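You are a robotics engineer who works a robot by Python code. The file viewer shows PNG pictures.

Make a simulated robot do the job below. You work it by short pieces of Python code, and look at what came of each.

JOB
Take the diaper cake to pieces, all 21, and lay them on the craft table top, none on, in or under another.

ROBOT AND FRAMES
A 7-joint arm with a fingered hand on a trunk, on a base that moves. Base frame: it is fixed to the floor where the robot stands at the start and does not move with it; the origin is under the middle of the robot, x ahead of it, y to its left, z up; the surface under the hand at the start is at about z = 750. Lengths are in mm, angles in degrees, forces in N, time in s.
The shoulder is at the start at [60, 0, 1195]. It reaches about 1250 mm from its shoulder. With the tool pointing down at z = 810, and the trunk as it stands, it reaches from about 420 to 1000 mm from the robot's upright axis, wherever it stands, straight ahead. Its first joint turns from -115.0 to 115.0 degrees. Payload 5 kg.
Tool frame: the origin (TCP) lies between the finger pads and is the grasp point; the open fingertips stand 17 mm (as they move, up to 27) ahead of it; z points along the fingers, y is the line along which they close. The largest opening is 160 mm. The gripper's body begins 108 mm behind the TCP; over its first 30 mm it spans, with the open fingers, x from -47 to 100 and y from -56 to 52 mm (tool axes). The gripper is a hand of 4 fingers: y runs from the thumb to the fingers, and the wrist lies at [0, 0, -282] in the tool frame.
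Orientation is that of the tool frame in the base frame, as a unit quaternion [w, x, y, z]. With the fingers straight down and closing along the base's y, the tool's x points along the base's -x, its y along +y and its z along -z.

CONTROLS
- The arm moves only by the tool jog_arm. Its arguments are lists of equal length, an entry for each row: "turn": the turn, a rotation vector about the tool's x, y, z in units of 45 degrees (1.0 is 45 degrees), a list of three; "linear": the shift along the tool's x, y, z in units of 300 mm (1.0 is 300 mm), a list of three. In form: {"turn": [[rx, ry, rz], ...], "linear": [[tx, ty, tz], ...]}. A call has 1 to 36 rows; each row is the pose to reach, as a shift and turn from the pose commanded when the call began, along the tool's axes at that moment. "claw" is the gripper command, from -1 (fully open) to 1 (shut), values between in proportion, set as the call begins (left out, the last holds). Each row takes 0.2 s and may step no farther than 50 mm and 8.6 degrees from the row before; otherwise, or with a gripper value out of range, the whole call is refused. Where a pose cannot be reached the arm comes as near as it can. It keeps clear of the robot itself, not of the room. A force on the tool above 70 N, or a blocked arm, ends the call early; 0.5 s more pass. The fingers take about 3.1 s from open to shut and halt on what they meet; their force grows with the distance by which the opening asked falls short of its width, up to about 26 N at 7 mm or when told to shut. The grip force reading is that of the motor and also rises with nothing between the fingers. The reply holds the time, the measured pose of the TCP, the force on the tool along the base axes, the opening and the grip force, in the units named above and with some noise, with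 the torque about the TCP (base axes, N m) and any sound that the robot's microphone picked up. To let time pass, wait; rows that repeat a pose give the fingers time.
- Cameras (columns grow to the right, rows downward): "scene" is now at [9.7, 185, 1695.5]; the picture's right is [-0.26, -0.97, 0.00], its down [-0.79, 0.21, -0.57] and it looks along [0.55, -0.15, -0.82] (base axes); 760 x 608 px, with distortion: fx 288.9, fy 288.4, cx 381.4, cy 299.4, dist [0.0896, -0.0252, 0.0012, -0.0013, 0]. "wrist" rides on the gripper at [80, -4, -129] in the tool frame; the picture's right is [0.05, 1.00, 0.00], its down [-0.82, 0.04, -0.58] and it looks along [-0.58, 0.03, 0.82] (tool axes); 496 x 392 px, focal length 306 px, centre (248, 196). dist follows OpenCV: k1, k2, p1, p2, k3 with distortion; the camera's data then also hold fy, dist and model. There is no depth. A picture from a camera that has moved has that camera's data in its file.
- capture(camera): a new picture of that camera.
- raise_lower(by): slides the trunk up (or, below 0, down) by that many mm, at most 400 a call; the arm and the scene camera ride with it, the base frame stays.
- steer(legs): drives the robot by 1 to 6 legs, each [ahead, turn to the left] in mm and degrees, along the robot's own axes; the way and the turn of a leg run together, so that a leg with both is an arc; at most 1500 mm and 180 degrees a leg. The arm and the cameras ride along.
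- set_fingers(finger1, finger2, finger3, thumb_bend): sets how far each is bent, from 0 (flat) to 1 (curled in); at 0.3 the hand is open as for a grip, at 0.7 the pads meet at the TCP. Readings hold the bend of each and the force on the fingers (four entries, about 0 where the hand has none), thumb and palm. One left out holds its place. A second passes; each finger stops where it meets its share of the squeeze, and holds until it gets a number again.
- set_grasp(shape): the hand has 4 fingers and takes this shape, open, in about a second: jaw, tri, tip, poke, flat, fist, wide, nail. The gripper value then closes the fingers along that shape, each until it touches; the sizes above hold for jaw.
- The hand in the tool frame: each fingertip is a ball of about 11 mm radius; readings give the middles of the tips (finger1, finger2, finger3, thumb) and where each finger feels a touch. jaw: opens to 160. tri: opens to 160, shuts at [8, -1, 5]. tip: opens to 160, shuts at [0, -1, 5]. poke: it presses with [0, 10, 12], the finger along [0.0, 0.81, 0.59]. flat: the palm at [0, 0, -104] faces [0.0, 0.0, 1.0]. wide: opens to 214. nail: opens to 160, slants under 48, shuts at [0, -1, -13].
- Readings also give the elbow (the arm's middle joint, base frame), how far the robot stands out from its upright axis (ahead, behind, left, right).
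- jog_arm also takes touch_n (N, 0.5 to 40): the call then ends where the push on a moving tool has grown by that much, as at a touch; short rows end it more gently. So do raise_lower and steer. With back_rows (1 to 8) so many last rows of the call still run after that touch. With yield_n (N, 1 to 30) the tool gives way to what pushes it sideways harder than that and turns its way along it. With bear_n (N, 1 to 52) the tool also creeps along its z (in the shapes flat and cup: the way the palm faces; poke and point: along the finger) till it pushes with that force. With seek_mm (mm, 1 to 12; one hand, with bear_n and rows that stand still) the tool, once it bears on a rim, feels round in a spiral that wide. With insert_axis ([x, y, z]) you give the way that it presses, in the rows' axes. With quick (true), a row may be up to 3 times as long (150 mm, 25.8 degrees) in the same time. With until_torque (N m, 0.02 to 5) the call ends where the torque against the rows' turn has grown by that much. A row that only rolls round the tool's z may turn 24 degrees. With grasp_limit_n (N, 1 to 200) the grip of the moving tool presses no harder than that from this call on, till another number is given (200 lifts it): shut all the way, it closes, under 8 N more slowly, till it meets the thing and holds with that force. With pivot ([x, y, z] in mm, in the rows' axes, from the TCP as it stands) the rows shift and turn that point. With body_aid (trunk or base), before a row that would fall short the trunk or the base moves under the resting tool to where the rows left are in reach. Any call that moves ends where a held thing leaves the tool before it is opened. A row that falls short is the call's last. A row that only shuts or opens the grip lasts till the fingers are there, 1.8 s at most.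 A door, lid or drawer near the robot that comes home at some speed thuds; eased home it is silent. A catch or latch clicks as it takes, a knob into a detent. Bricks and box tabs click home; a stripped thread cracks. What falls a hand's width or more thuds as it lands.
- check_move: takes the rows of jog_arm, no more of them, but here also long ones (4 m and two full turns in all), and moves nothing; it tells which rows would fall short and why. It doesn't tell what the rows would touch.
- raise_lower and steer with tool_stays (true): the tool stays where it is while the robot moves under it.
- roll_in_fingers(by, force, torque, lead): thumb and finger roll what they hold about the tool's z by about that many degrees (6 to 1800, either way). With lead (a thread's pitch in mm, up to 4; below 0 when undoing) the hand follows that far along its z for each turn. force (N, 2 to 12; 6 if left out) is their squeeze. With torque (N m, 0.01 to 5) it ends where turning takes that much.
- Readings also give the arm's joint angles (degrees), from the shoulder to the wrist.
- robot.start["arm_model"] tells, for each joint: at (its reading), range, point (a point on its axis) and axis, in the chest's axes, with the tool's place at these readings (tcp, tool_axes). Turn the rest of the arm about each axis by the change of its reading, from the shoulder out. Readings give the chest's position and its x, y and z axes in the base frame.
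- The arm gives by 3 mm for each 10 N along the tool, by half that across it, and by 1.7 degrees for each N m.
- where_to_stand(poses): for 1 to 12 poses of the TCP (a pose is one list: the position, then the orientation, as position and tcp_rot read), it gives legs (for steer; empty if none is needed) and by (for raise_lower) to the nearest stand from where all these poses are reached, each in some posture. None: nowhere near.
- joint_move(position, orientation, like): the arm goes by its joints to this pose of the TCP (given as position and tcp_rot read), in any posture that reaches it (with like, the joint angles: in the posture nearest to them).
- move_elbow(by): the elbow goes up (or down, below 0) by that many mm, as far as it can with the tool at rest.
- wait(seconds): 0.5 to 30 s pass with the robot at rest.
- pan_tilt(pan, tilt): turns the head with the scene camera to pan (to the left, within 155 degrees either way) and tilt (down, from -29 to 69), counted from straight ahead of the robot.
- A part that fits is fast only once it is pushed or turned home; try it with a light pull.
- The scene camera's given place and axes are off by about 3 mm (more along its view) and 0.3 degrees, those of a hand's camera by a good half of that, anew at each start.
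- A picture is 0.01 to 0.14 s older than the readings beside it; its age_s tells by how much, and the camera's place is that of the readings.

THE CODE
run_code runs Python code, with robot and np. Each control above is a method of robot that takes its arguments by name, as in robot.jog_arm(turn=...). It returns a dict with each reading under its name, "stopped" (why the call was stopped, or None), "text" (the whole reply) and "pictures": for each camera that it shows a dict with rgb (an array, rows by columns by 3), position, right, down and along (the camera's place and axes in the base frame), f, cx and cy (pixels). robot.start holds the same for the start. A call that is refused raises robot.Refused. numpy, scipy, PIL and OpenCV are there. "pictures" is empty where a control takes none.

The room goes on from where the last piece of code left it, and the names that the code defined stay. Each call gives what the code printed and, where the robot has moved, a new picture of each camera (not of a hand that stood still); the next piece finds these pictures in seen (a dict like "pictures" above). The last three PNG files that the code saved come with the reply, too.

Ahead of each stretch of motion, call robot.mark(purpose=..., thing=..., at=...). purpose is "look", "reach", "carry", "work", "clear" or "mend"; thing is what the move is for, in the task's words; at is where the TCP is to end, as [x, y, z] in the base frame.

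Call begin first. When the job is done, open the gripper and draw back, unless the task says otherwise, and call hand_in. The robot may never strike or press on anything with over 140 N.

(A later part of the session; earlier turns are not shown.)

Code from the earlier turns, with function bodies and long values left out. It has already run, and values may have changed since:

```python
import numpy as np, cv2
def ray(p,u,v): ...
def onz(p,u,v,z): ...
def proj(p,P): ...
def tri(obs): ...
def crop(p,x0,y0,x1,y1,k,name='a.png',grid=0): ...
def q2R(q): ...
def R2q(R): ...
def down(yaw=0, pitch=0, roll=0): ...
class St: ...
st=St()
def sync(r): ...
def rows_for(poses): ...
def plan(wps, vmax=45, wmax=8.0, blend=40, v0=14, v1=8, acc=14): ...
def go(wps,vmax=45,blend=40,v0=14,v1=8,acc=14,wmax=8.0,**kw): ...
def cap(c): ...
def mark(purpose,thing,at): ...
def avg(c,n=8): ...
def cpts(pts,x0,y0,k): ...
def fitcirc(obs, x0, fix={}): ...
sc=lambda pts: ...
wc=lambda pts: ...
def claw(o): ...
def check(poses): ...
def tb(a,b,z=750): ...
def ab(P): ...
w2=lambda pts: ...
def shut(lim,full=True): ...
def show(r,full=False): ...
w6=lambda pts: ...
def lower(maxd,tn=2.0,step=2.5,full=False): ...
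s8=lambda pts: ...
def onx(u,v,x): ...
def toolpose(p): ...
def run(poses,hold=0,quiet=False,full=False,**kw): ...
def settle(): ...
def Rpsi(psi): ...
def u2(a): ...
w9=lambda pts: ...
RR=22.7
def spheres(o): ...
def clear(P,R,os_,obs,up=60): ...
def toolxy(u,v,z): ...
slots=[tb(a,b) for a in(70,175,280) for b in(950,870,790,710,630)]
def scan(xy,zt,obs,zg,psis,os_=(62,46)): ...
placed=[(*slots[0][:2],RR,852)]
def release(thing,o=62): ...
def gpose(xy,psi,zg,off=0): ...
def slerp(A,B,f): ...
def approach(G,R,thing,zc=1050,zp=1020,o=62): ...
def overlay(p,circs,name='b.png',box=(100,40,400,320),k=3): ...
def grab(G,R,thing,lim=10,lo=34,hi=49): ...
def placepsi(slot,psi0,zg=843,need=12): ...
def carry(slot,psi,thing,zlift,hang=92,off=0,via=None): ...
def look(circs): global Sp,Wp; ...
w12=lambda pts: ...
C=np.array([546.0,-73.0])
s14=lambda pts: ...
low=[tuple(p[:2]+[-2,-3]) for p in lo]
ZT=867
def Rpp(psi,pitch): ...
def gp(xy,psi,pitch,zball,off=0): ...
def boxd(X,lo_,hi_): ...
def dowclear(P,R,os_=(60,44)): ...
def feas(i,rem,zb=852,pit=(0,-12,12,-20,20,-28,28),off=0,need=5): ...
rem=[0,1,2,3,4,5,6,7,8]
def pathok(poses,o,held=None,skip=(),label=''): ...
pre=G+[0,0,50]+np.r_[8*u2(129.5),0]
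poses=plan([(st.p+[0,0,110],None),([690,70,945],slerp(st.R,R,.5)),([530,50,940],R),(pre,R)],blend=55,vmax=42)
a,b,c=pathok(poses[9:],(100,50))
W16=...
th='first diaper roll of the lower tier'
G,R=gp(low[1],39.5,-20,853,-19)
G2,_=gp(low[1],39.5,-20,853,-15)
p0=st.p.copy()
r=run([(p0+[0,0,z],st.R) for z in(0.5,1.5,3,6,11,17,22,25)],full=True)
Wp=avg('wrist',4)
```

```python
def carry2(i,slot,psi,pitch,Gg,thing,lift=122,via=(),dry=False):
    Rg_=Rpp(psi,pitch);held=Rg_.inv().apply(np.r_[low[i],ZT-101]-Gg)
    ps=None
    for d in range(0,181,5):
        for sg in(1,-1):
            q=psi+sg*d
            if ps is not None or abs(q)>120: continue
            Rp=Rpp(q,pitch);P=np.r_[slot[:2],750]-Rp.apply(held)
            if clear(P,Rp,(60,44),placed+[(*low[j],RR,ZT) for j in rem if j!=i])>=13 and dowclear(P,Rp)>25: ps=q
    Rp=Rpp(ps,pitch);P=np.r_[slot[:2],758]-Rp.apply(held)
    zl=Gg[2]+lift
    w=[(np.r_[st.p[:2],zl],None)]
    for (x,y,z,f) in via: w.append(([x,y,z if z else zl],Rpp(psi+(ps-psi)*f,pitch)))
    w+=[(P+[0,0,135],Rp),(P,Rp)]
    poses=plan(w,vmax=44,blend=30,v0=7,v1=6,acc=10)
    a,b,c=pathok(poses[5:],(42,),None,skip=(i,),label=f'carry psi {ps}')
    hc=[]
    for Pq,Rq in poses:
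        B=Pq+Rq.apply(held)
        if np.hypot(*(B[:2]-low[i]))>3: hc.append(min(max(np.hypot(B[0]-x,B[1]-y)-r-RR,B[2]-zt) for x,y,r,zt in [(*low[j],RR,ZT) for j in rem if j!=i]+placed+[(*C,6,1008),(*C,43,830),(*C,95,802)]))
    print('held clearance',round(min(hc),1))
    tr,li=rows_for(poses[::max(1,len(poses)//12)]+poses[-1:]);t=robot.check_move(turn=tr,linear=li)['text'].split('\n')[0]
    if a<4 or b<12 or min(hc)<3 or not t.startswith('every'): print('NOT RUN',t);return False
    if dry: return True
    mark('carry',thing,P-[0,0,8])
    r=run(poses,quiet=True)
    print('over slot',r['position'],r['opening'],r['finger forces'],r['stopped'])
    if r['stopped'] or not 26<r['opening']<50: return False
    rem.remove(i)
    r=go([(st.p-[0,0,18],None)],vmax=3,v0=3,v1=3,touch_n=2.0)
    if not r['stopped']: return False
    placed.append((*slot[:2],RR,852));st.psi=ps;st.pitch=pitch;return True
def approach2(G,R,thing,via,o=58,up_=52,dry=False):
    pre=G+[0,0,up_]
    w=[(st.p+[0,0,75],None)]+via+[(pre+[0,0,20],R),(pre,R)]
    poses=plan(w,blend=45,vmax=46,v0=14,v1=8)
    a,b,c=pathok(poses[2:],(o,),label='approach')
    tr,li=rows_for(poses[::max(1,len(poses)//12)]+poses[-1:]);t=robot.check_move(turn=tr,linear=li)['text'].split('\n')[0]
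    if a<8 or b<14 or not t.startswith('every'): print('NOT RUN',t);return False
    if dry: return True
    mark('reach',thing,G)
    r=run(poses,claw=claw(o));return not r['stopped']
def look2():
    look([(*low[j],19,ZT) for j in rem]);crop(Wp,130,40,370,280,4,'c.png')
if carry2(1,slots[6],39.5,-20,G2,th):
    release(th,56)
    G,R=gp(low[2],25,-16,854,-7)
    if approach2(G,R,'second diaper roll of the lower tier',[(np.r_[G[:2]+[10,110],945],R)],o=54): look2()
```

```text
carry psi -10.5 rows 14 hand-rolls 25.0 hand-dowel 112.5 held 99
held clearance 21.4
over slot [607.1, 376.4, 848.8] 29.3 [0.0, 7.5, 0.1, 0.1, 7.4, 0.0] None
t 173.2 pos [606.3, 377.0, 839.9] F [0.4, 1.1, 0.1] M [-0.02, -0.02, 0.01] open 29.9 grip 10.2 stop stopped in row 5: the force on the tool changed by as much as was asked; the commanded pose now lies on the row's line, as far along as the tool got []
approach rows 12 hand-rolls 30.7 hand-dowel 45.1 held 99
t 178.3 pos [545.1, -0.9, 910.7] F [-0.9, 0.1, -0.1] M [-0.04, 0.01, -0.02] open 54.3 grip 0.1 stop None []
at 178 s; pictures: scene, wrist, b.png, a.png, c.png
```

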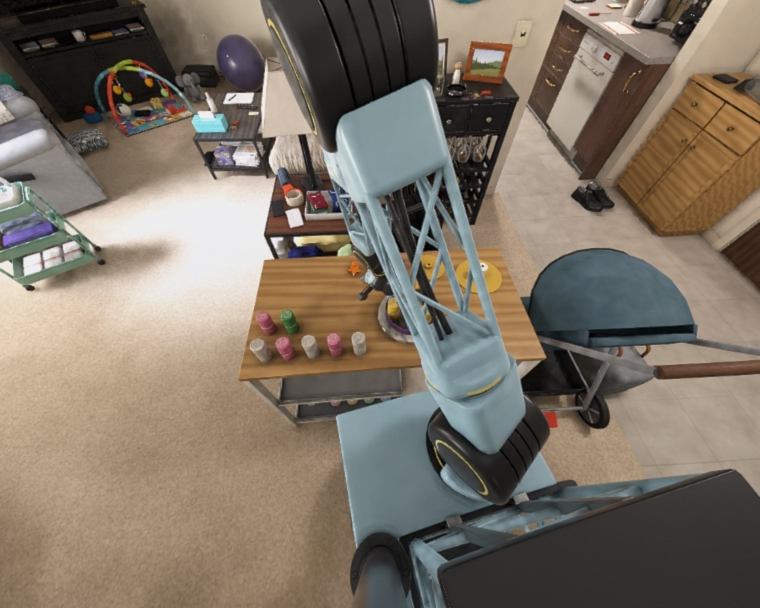

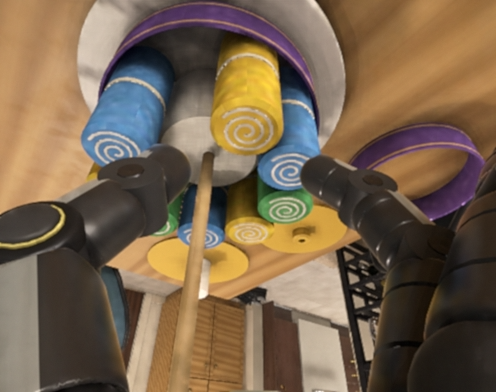

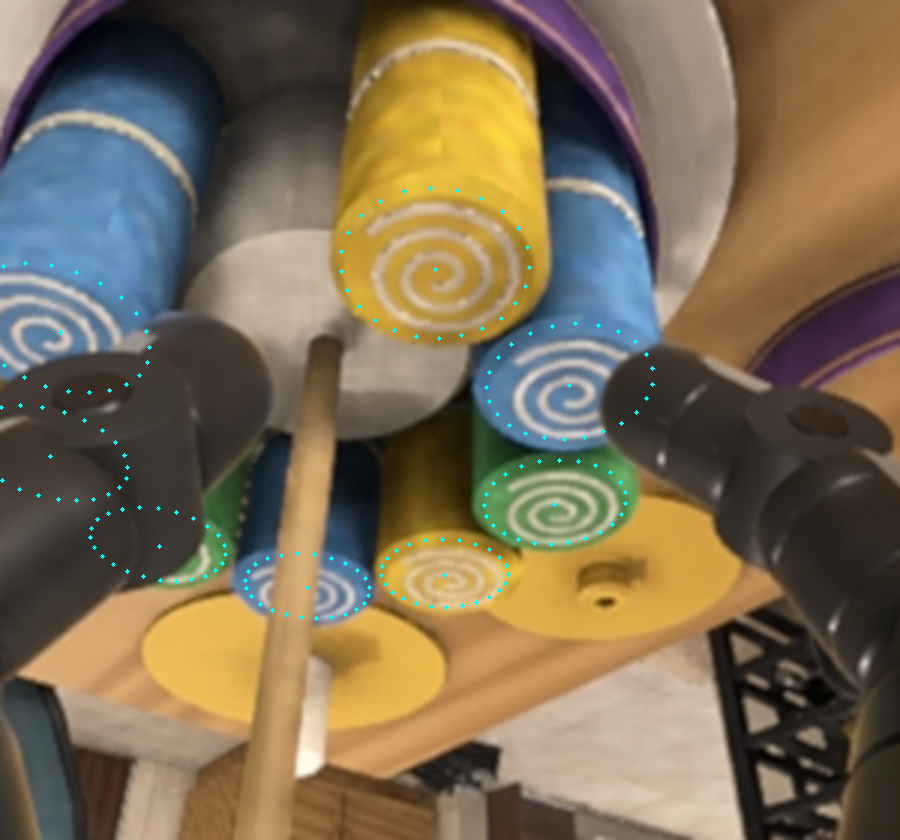

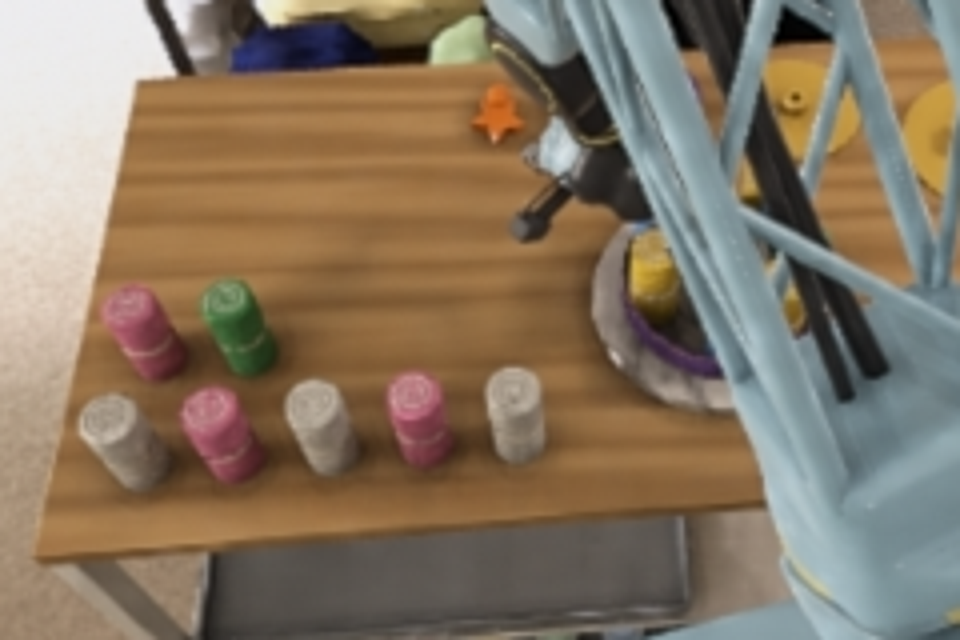

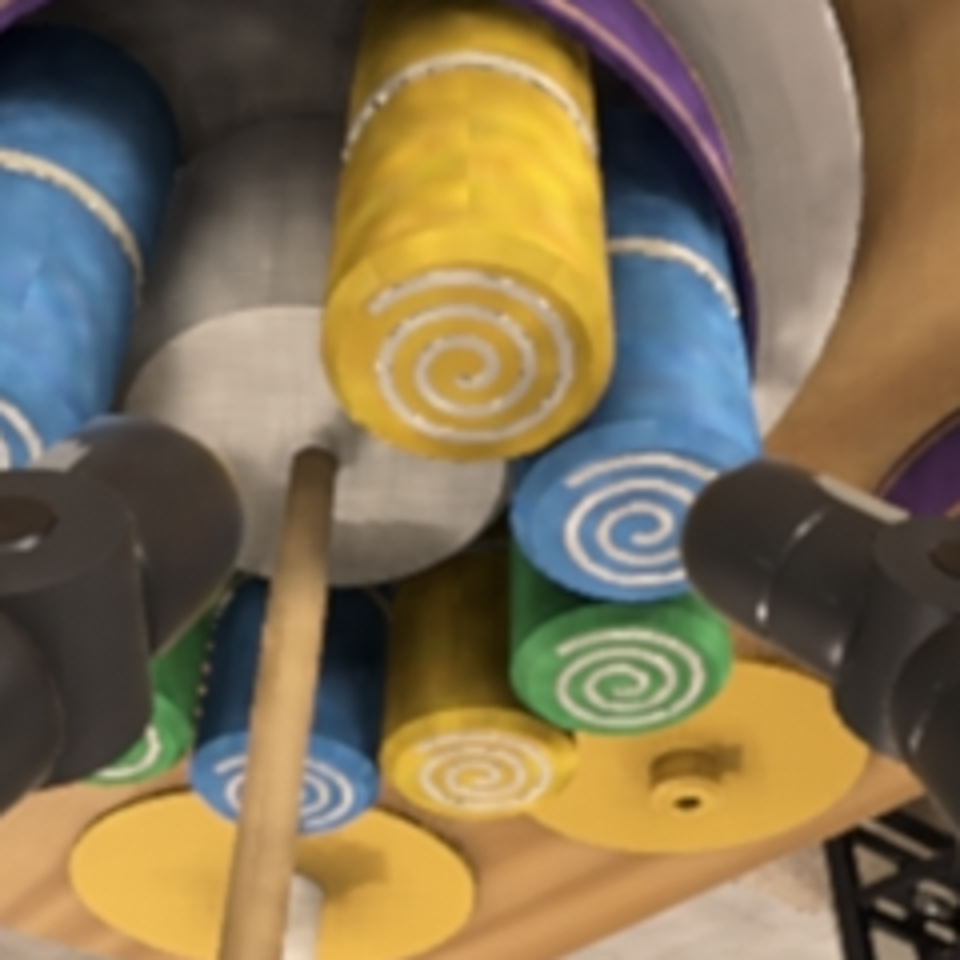

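```python
th='second diaper roll of the lower tier'
W17=Wp
if grab(G,R,th,lo=32) and carry2(2,slots[7],25,-16,G,th):
    release(th,58)
    G,R=gp(low[3],5,-16,852,-1)
    if approach2(G,R,'third diaper roll of the lower tier',[(np.r_[G[:2]+[10,110],945],R)],o=58): look2()
```

```text
grab [543.6, 0.0, 857.6] 38.3 [0.0, 7.4, 0.1, 0.0, 7.7, 0.0] [None, [-1.4, 20.3, 5.4], None, [-1.6, -19.7, 4.1]]
carry psi 20 rows 12 hand-rolls 21.0 hand-dowel 90.6 held 99
held clearance 16.1
over slot [586.1, 287.5, 849.1] 37.6 [0.0, 8.0, 0.0, 0.1, 8.2, 0.1] None
t 186.8 pos [586.0, 288.7, 837.9] F [-0.2, 0.3, 1.3] M [0.02, 0.0, 0.03] open 37.7 grip 10.5 stop stopped in row 5: the force on the tool changed by as much as was asked; the commanded pose now lies on the row's line, as far along as the tool got []
approach rows 10 hand-rolls 29.4 hand-dowel 26.6 held 99
t 191.4 pos [590.1, -19.5, 911.7] F [0.0, 0.5, 1.0] M [0.01, -0.01, 0.01] open 58.2 grip 0.0 stop None []
at 191 s; pictures: scene, wrist, b.png, a.png, c.png
```

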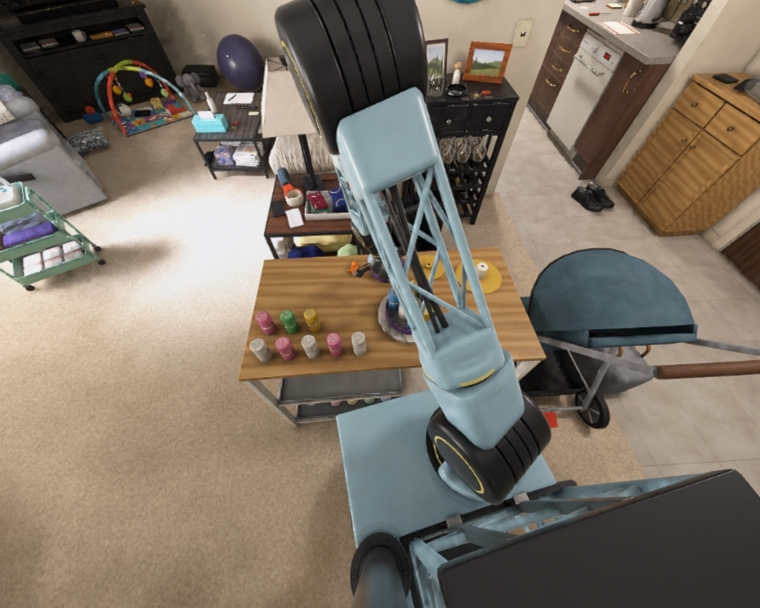

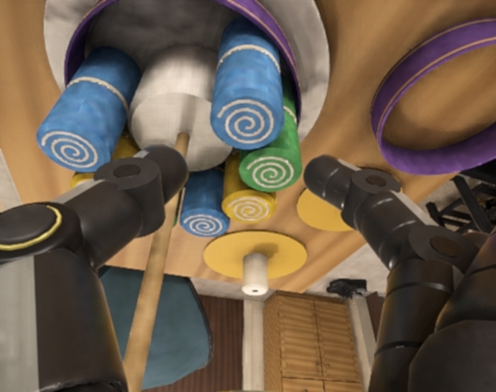

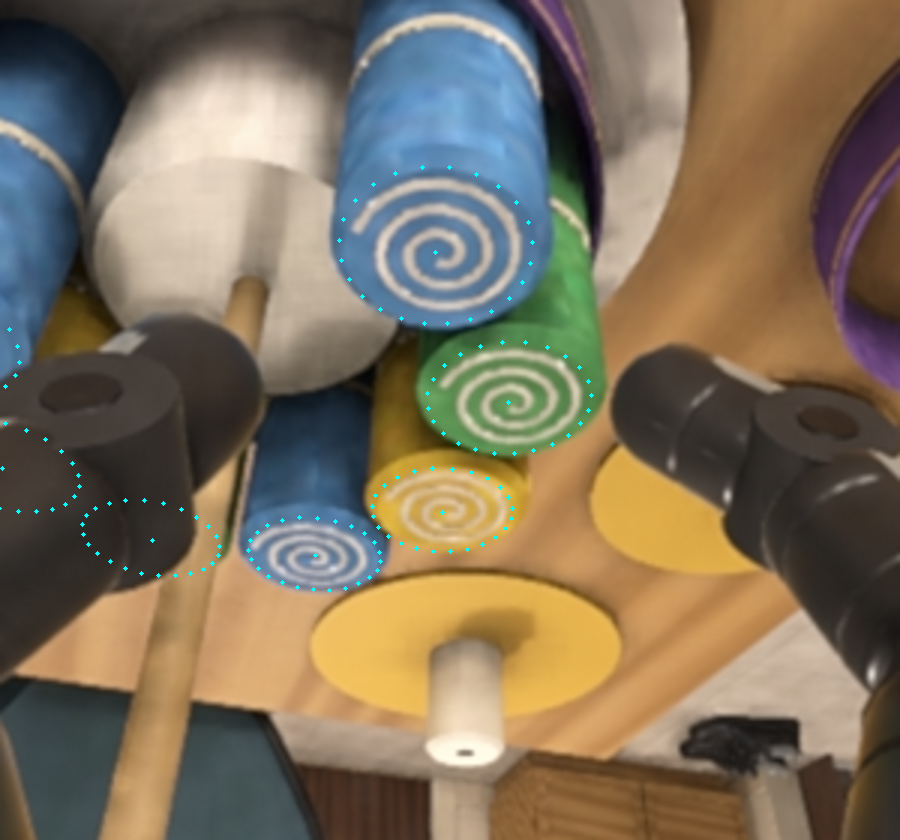

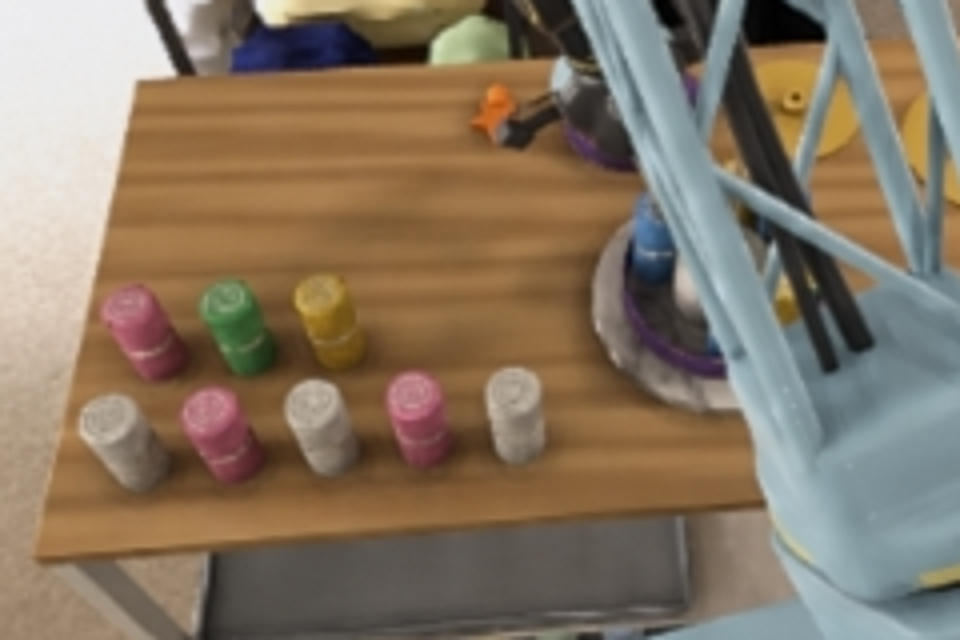

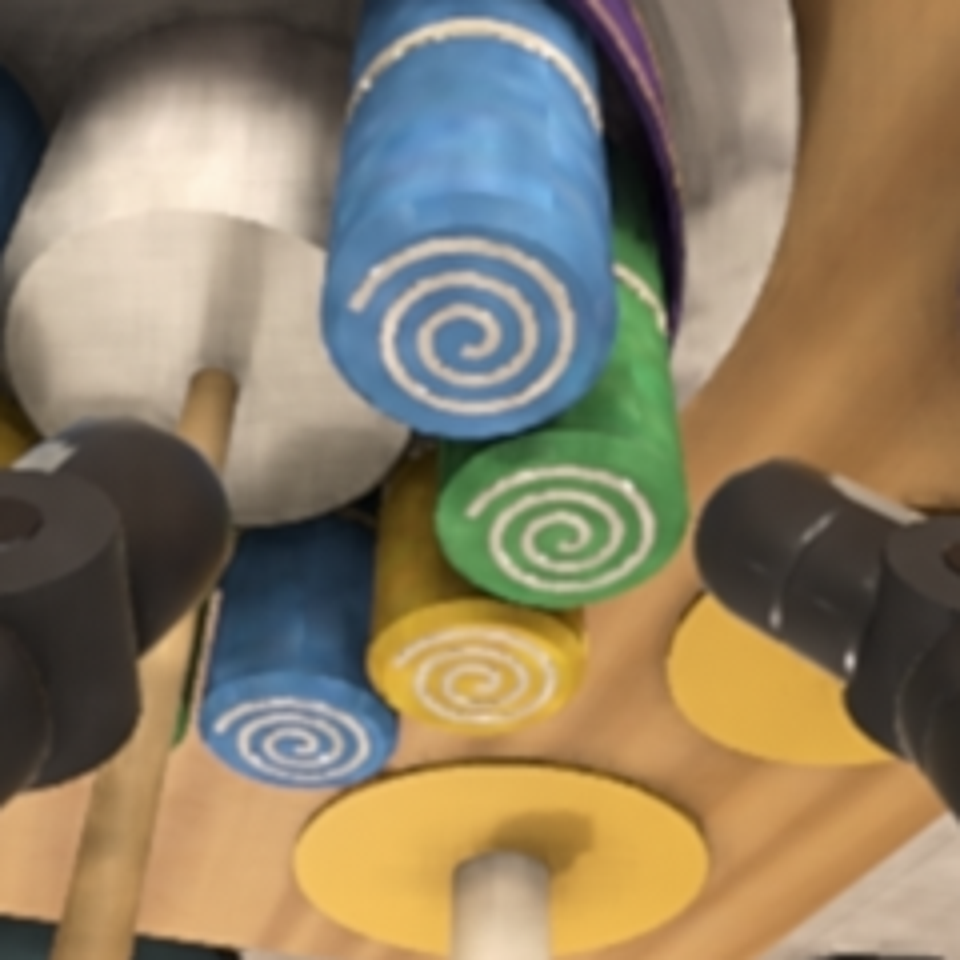

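```python
th='third diaper roll of the lower tier'
W18=Wp
if grab(G,R,th,lo=32) and carry2(3,slots[8],5,-16,G,th):
    release(th,58)
    G,R=gp(low[4],-36,-18,852,-1)
    if approach2(G,R,'fourth diaper roll of the lower tier',[(np.r_[G[:2]+[25,110],945],R)],o=58): look2()
```

```text
grab [589.5, -18.2, 858.6] 40.5 [0.0, 7.6, 0.1, 0.0, 7.7, 0.0] [None, [-0.8, 21.3, 5.5], None, [-0.8, -22.5, 4.2]]
carry psi 20 rows 11 hand-rolls 23.3 hand-dowel 68.6 held 99
held clearance 13.4
over slot [573.2, 204.8, 848.9] 39.0 [0.0, 8.5, 0.1, 0.0, 8.7, 0.0] None
t 199.5 pos [573.3, 205.2, 840.7] F [-0.1, 0.0, 1.9] M [-0.02, 0.01, 0.02] open 39.0 grip 10.2 stop stopped in row 5: the force on the tool changed by as much as was asked; the commanded pose now lies on the row's line, as far along as the tool got []
approach rows 13 hand-rolls 29.3 hand-dowel 30.4 held 99
t 204.8 pos [613.4, -62.6, 909.7] F [0.3, 0.5, 0.5] M [0.02, 0.01, 0.01] open 57.3 grip 0.2 stop None []
at 205 s; pictures: scene, wrist, b.png, a.png, c.png
```

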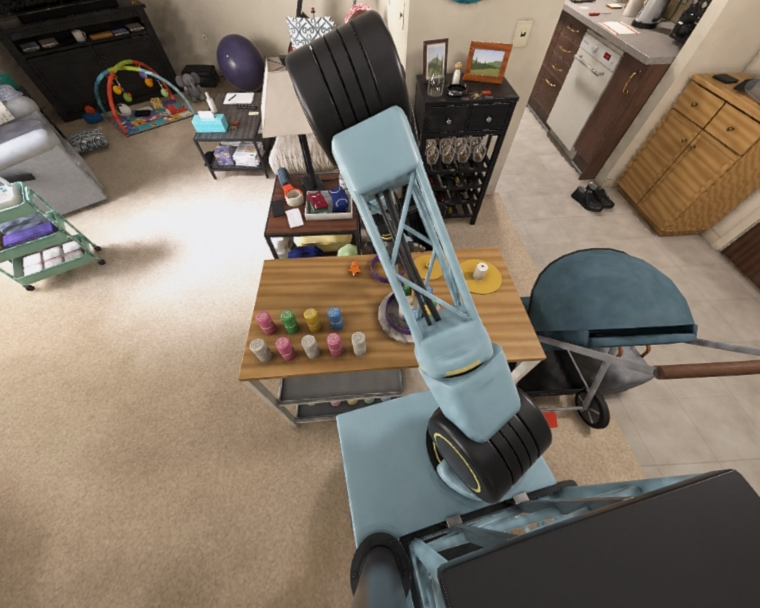

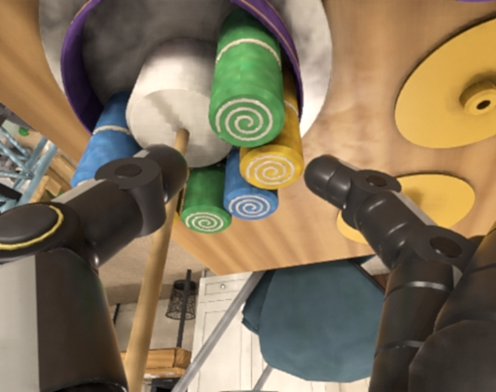

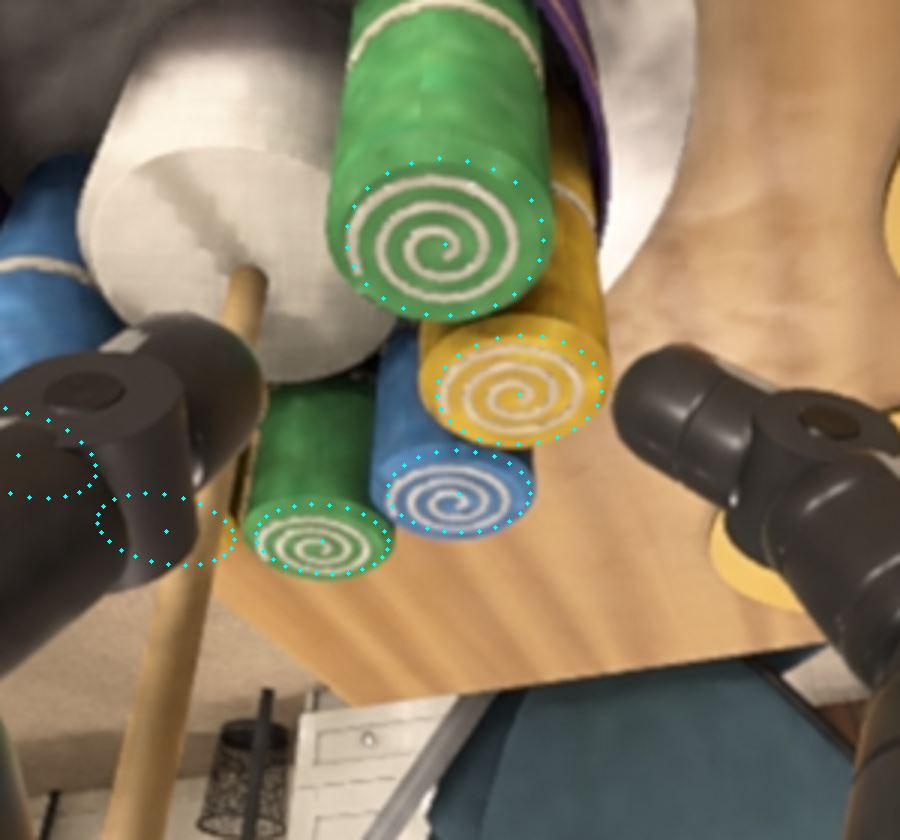

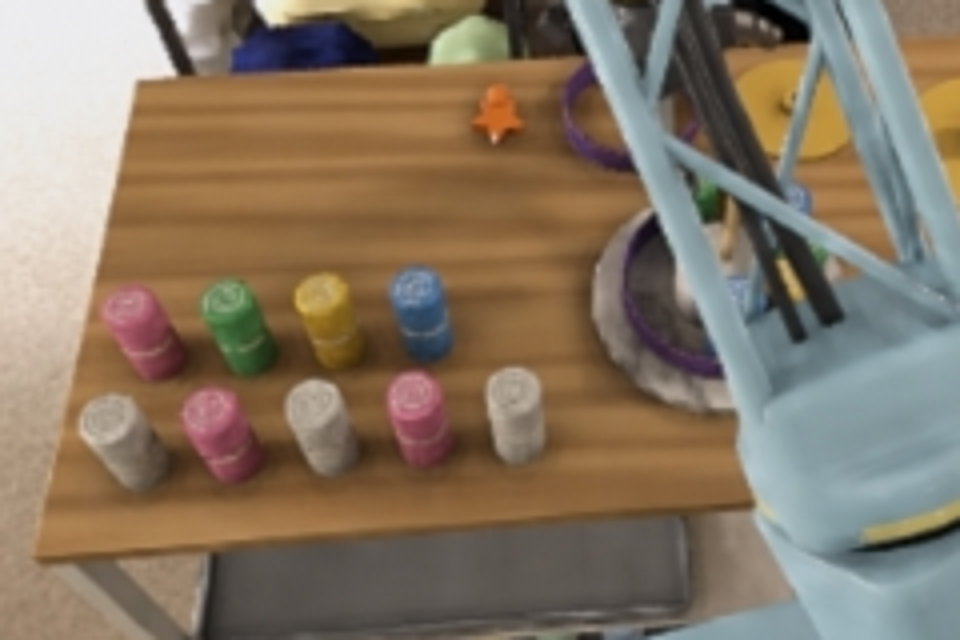

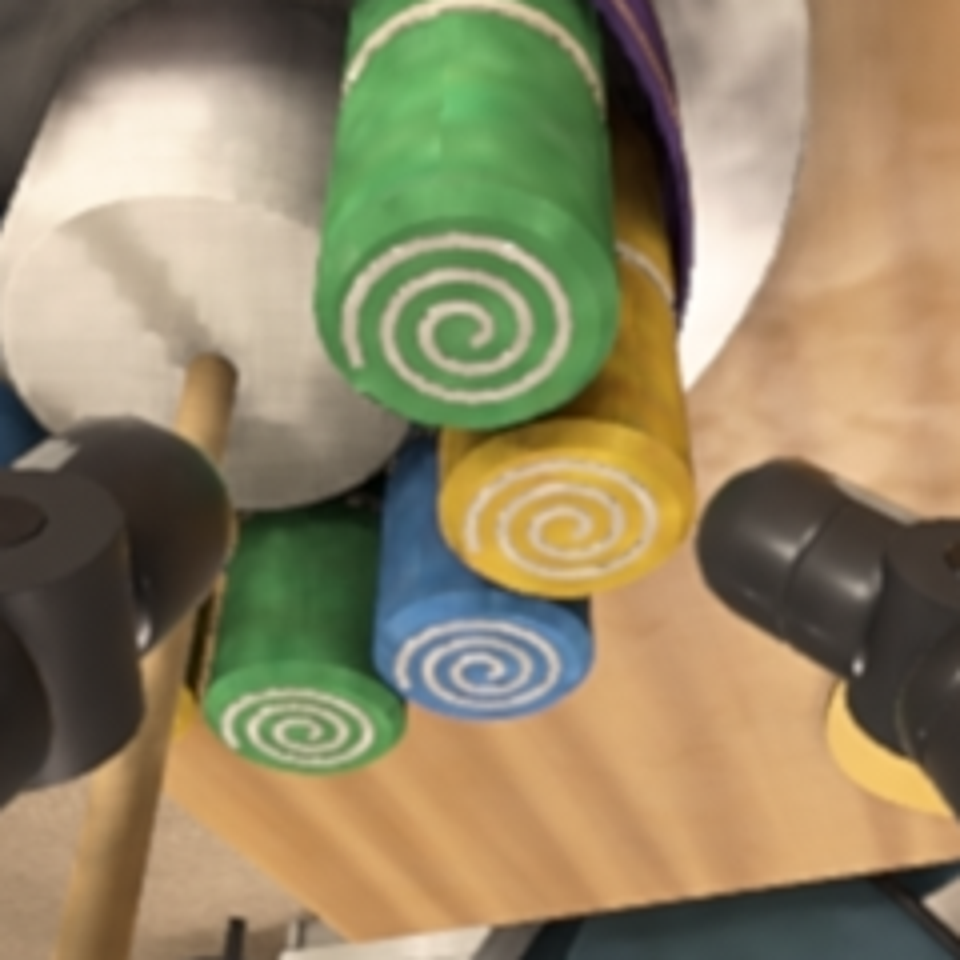

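```python
th='fourth diaper roll of the lower tier'
W19=Wp
if grab(G,R,th,lo=32) and carry2(4,slots[9],-36,-18,G,th):
    release(th,58)
    G,R=gp(low[5],-75,-20,852,-1)
    if approach2(G,R,'fifth diaper roll of the lower tier',[([640,10,945],Rpp(-62,-20))],o=58): look2()
```

```text
grab [614.0, -60.3, 856.9] 38.7 [0.1, 7.8, 0.1, 0.1, 7.7, 0.0] [None, [-0.1, 21.4, 5.8], None, [0.7, -21.7, 4.1]]
carry psi -36 rows 10 hand-rolls 28.4 hand-dowel 59.1 held 99
held clearance 14.6
over slot [561.8, 125.6, 846.9] 38.8 [0.1, 9.2, 0.0, 0.0, 9.2, 0.0] None
t 212.7 pos [560.1, 126.3, 837.7] F [-0.2, 0.0, 1.1] M [0.02, 0.02, -0.01] open 38.9 grip 9.9 stop stopped in row 5: the force on the tool changed by as much as was asked; the commanded pose now lies on the row's line, as far along as the tool got []
approach rows 9 hand-rolls 29.3 hand-dowel 28.6 held 99
t 217.1 pos [606.8, -109.7, 905.7] F [0.5, -1.1, 0.5] M [-0.01, -0.01, -0.01] open 57.2 grip 0.1 stop None []
at 217 s; pictures: scene, wrist, b.png, a.png, c.png
```

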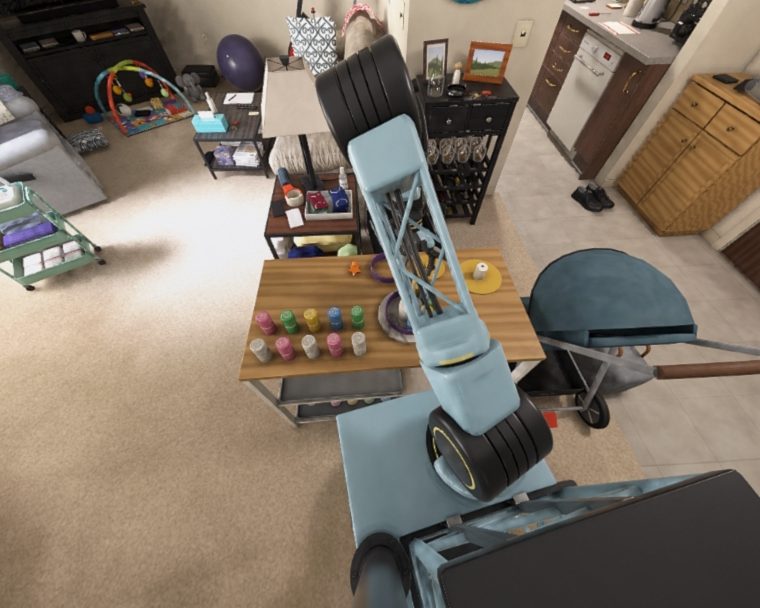

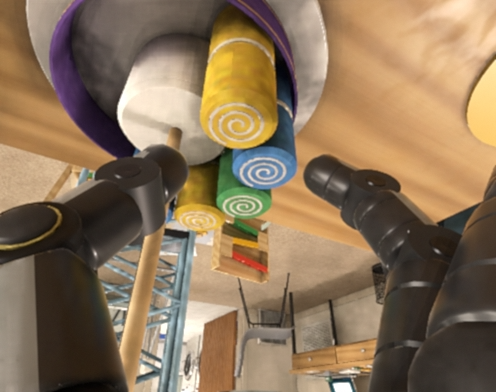

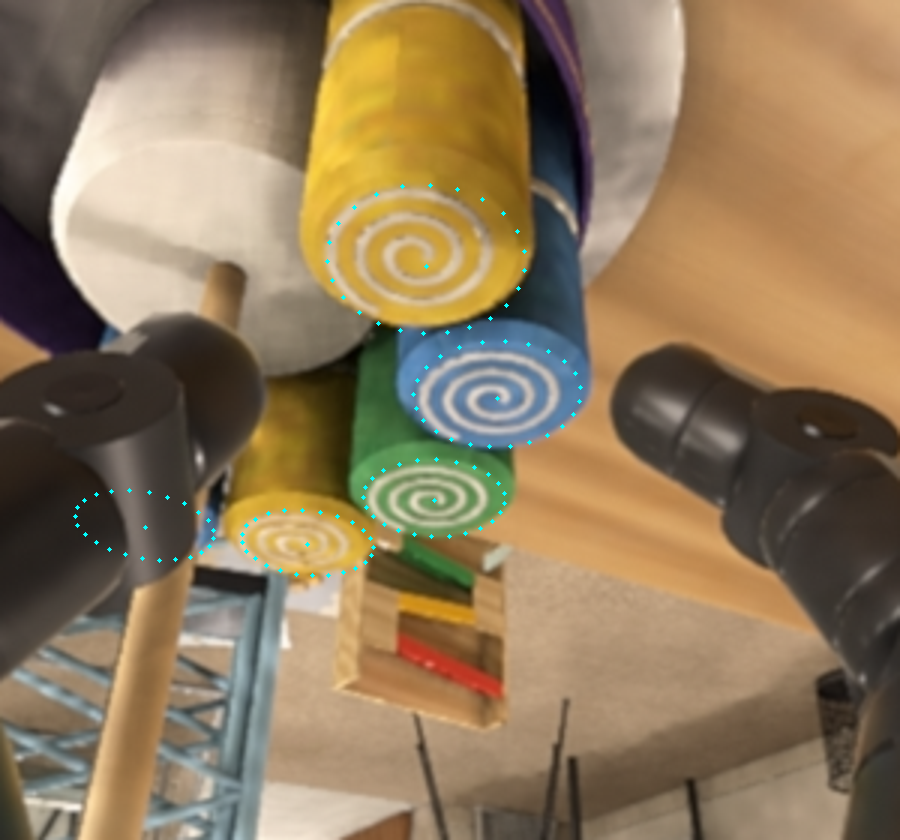

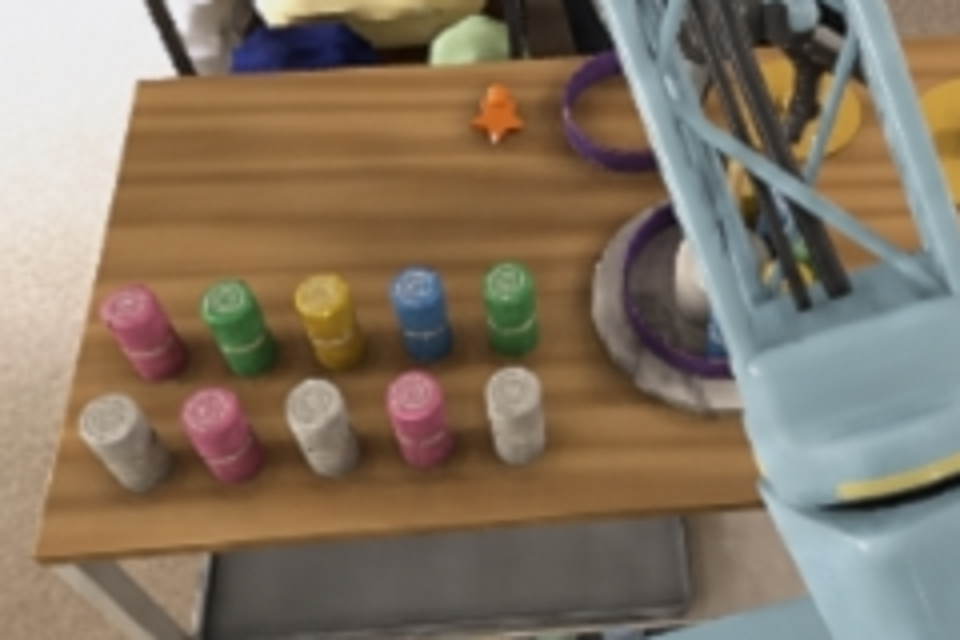

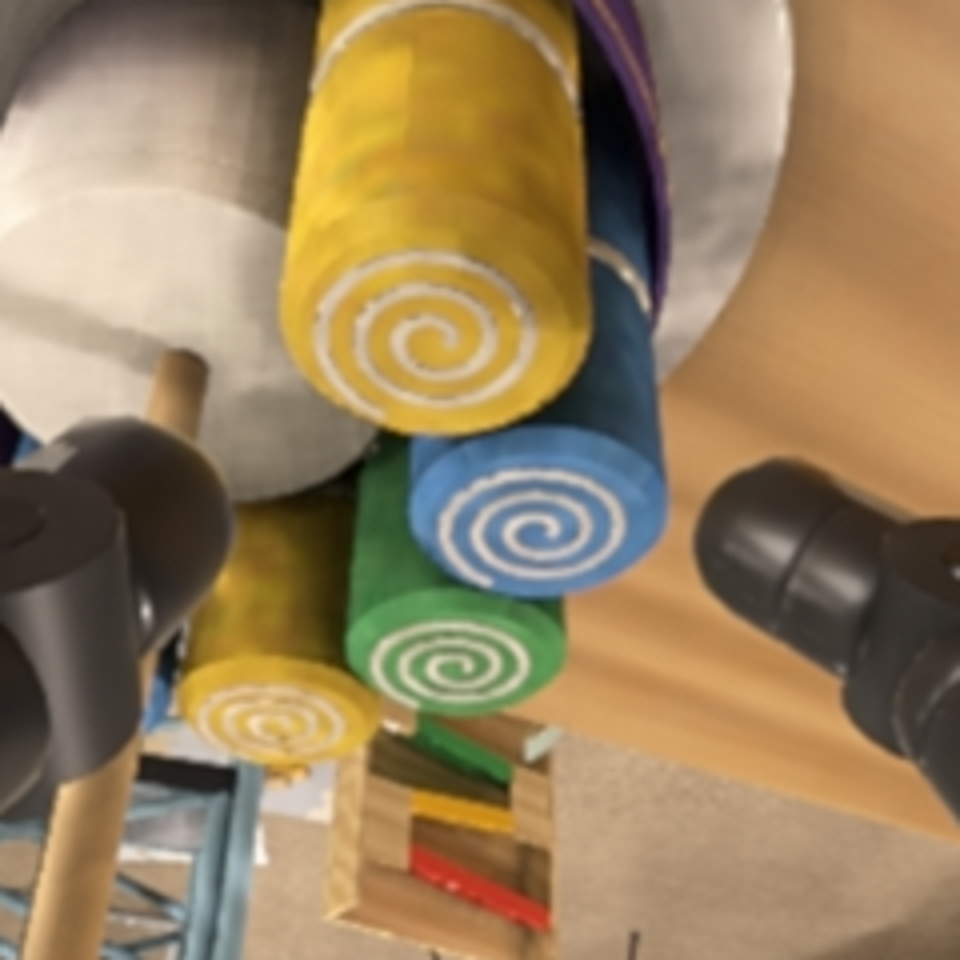

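```python
def upd(i,X,Y):
    n=tuple(onz(Wp,100+X/3,40+Y/3,ZT)[:2]);print('shift',np.array(n)-low[i]);low[i]=n
upd(5,416,255)
slots[10:]=[tb(292,b) for b in(950,870,790,710,630)]
G,R=gp(low[5],-75,-20,852,-1)
th='fifth diaper roll of the lower tier'
if grab(G,R,th,lo=32) and carry2(5,slots[10],-75,-20,G,th):
    release(th,58)
    G,R=gp(low[6],-113,-18,852,-1)
    if approach2(G,R,'sixth diaper roll of the lower tier',[([665,-70,945],Rpp(-98,-19)),([615,-140,935],R)],o=58): look2()
```

```text
shift [2.  2.6]
grab [606.3, -107.2, 857.7] 39.7 [0.0, 9.0, 0.1, 0.0, 9.0, 0.2] [None, [0.1, 21.6, 5.9], None, [-0.2, -22.1, 4.2]]
carry psi -75 rows 18 hand-rolls 73.1 hand-dowel 57.4 held 99
held clearance 15.5
over slot [733.9, 415.5, 847.9] 39.4 [0.0, 9.0, 0.0, 0.1, 9.0, 0.0] None
t 226.9 pos [735.3, 416.9, 839.0] F [0.0, -0.2, 1.9] M [0.01, 0.01, -0.02] open 39.4 grip 10.1 stop stopped in row 5: the force on the tool changed by as much as was asked; the commanded pose now lies on the row's line, as far along as the tool got []
approach rows 17 hand-rolls 29.3 hand-dowel 28.5 held 99
t 232.9 pos [569.0, -137.3, 908.0] F [-0.2, -1.2, 1.2] M [0.01, 0.01, 0.01] open 57.5 grip 0.1 stop None []
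at 233 s; pictures: scene, wrist, b.png, a.png, c.png
```

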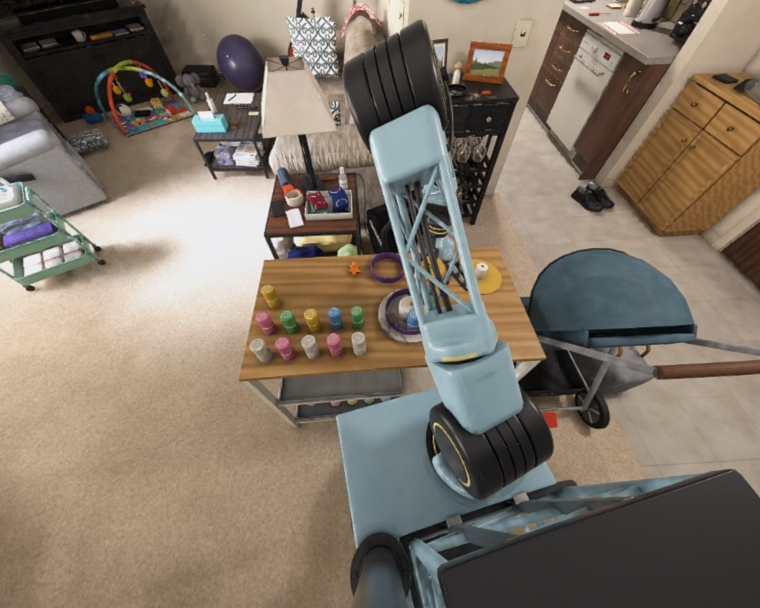

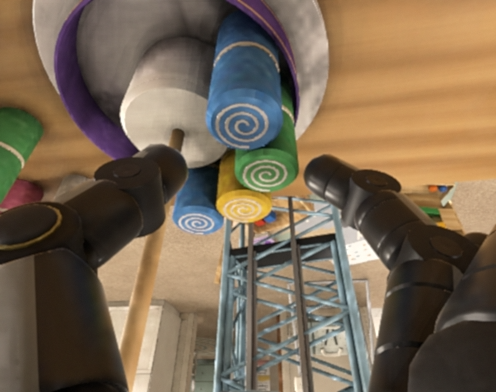

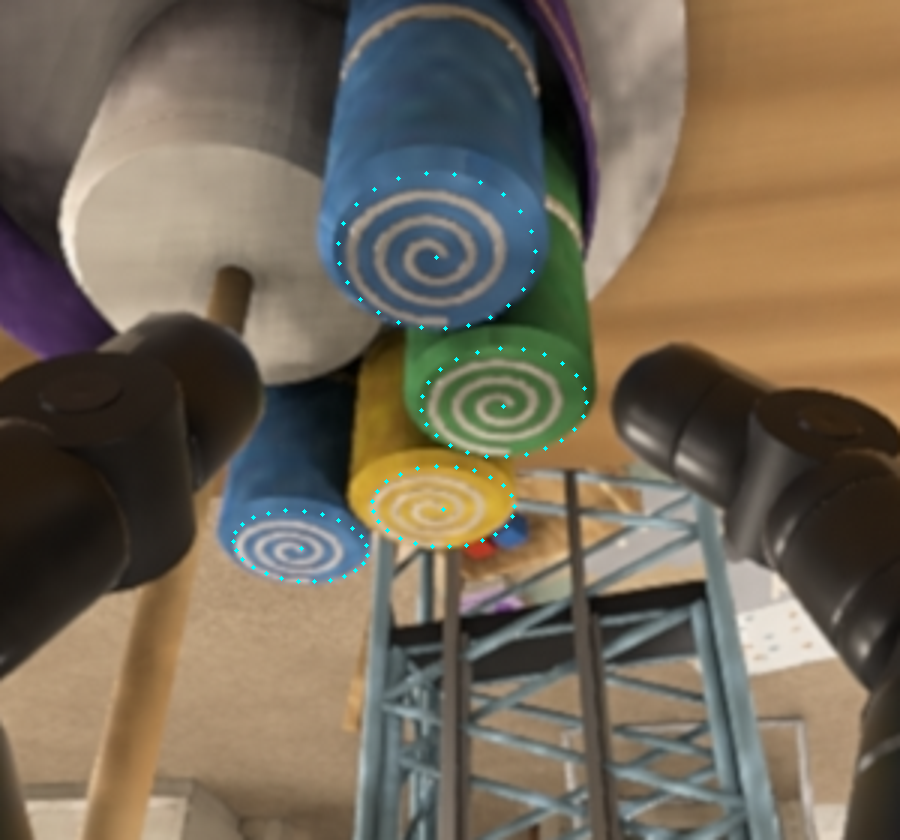

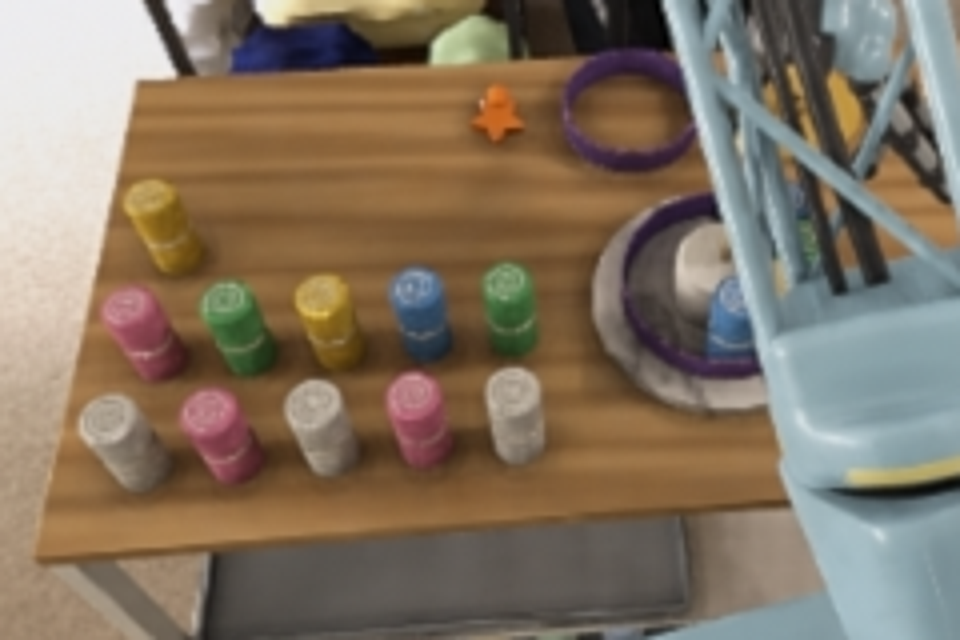

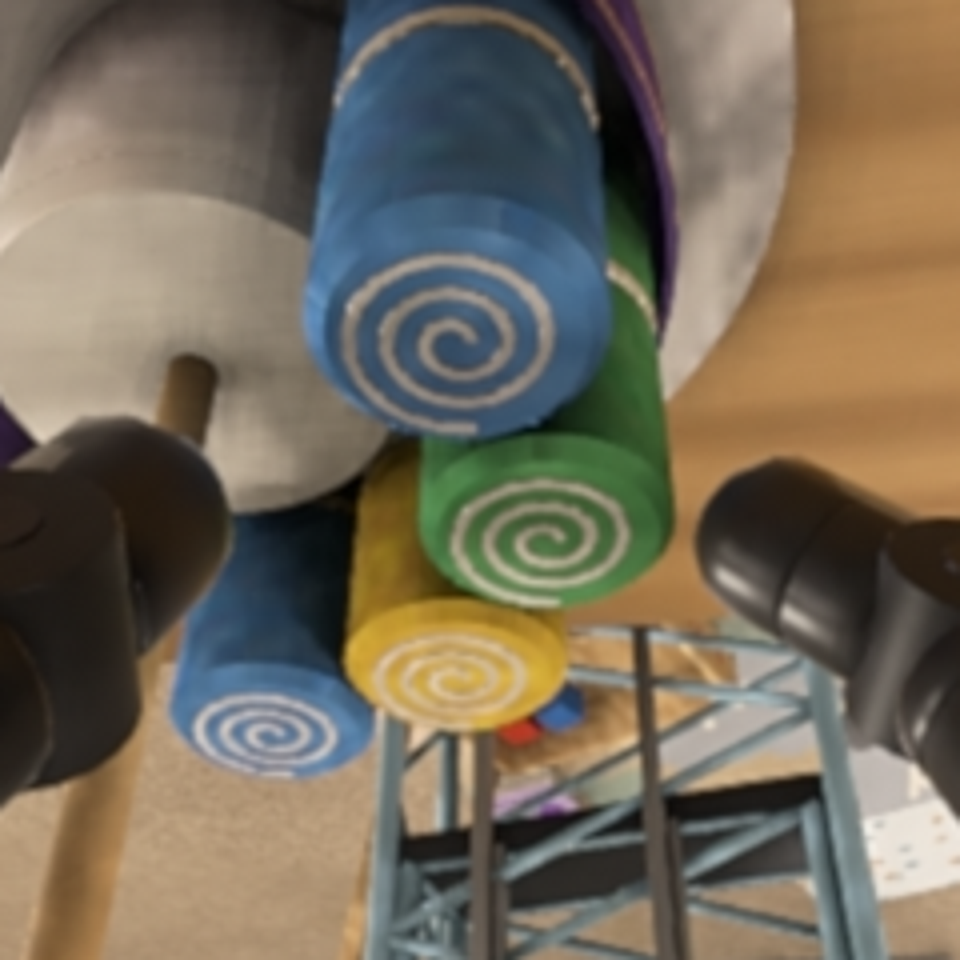

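```python
upd(6,433,254)
G,R=gp(low[6],-113,-18,852,-1)
th='sixth diaper roll of the lower tier'
if grab(G,R,th,lo=32) and carry2(6,slots[11],-113,-18,G,th,via=[(645,-115,0,0.15)]):
    release(th,58)
    G,R=gp(low[7],32,24,852,1)
    if approach2(G,R,'seventh diaper roll of the lower tier',[([690,-30,950],Rpp(5,10)),([610,-185,945],R)],o=58): look2()
```

```text
shift [0.9 0.3]
grab [572.4, -137.7, 857.7] 38.5 [0.1, 8.7, 0.0, 0.1, 8.8, 0.0] [None, [0.4, 20.4, 6.1], None, [-0.1, -22.0, 3.8]]
carry psi -53 rows 18 hand-rolls 15.3 hand-dowel 62.0 held 99
held clearance 15.3
over slot [721.5, 339.0, 849.0] 38.3 [0.0, 8.8, 0.0, 0.1, 8.8, 0.0] None
t 242.8 pos [721.9, 338.2, 839.4] F [-0.5, 1.1, 1.3] M [-0.02, 0.0, -0.02] open 38.3 grip 9.9 stop stopped in row 5: the force on the tool changed by as much as was asked; the commanded pose now lies on the row's line, as far along as the tool got []
approach rows 17 hand-rolls 29.3 hand-dowel 19.8 held 99
t 248.9 pos [522.7, -135.5, 907.4] F [-0.1, -0.2, 0.4] M [-0.03, -0.01, -0.02] open 57.7 grip 0.1 stop None []
at 249 s; pictures: scene, wrist, b.png, a.png, c.png
```

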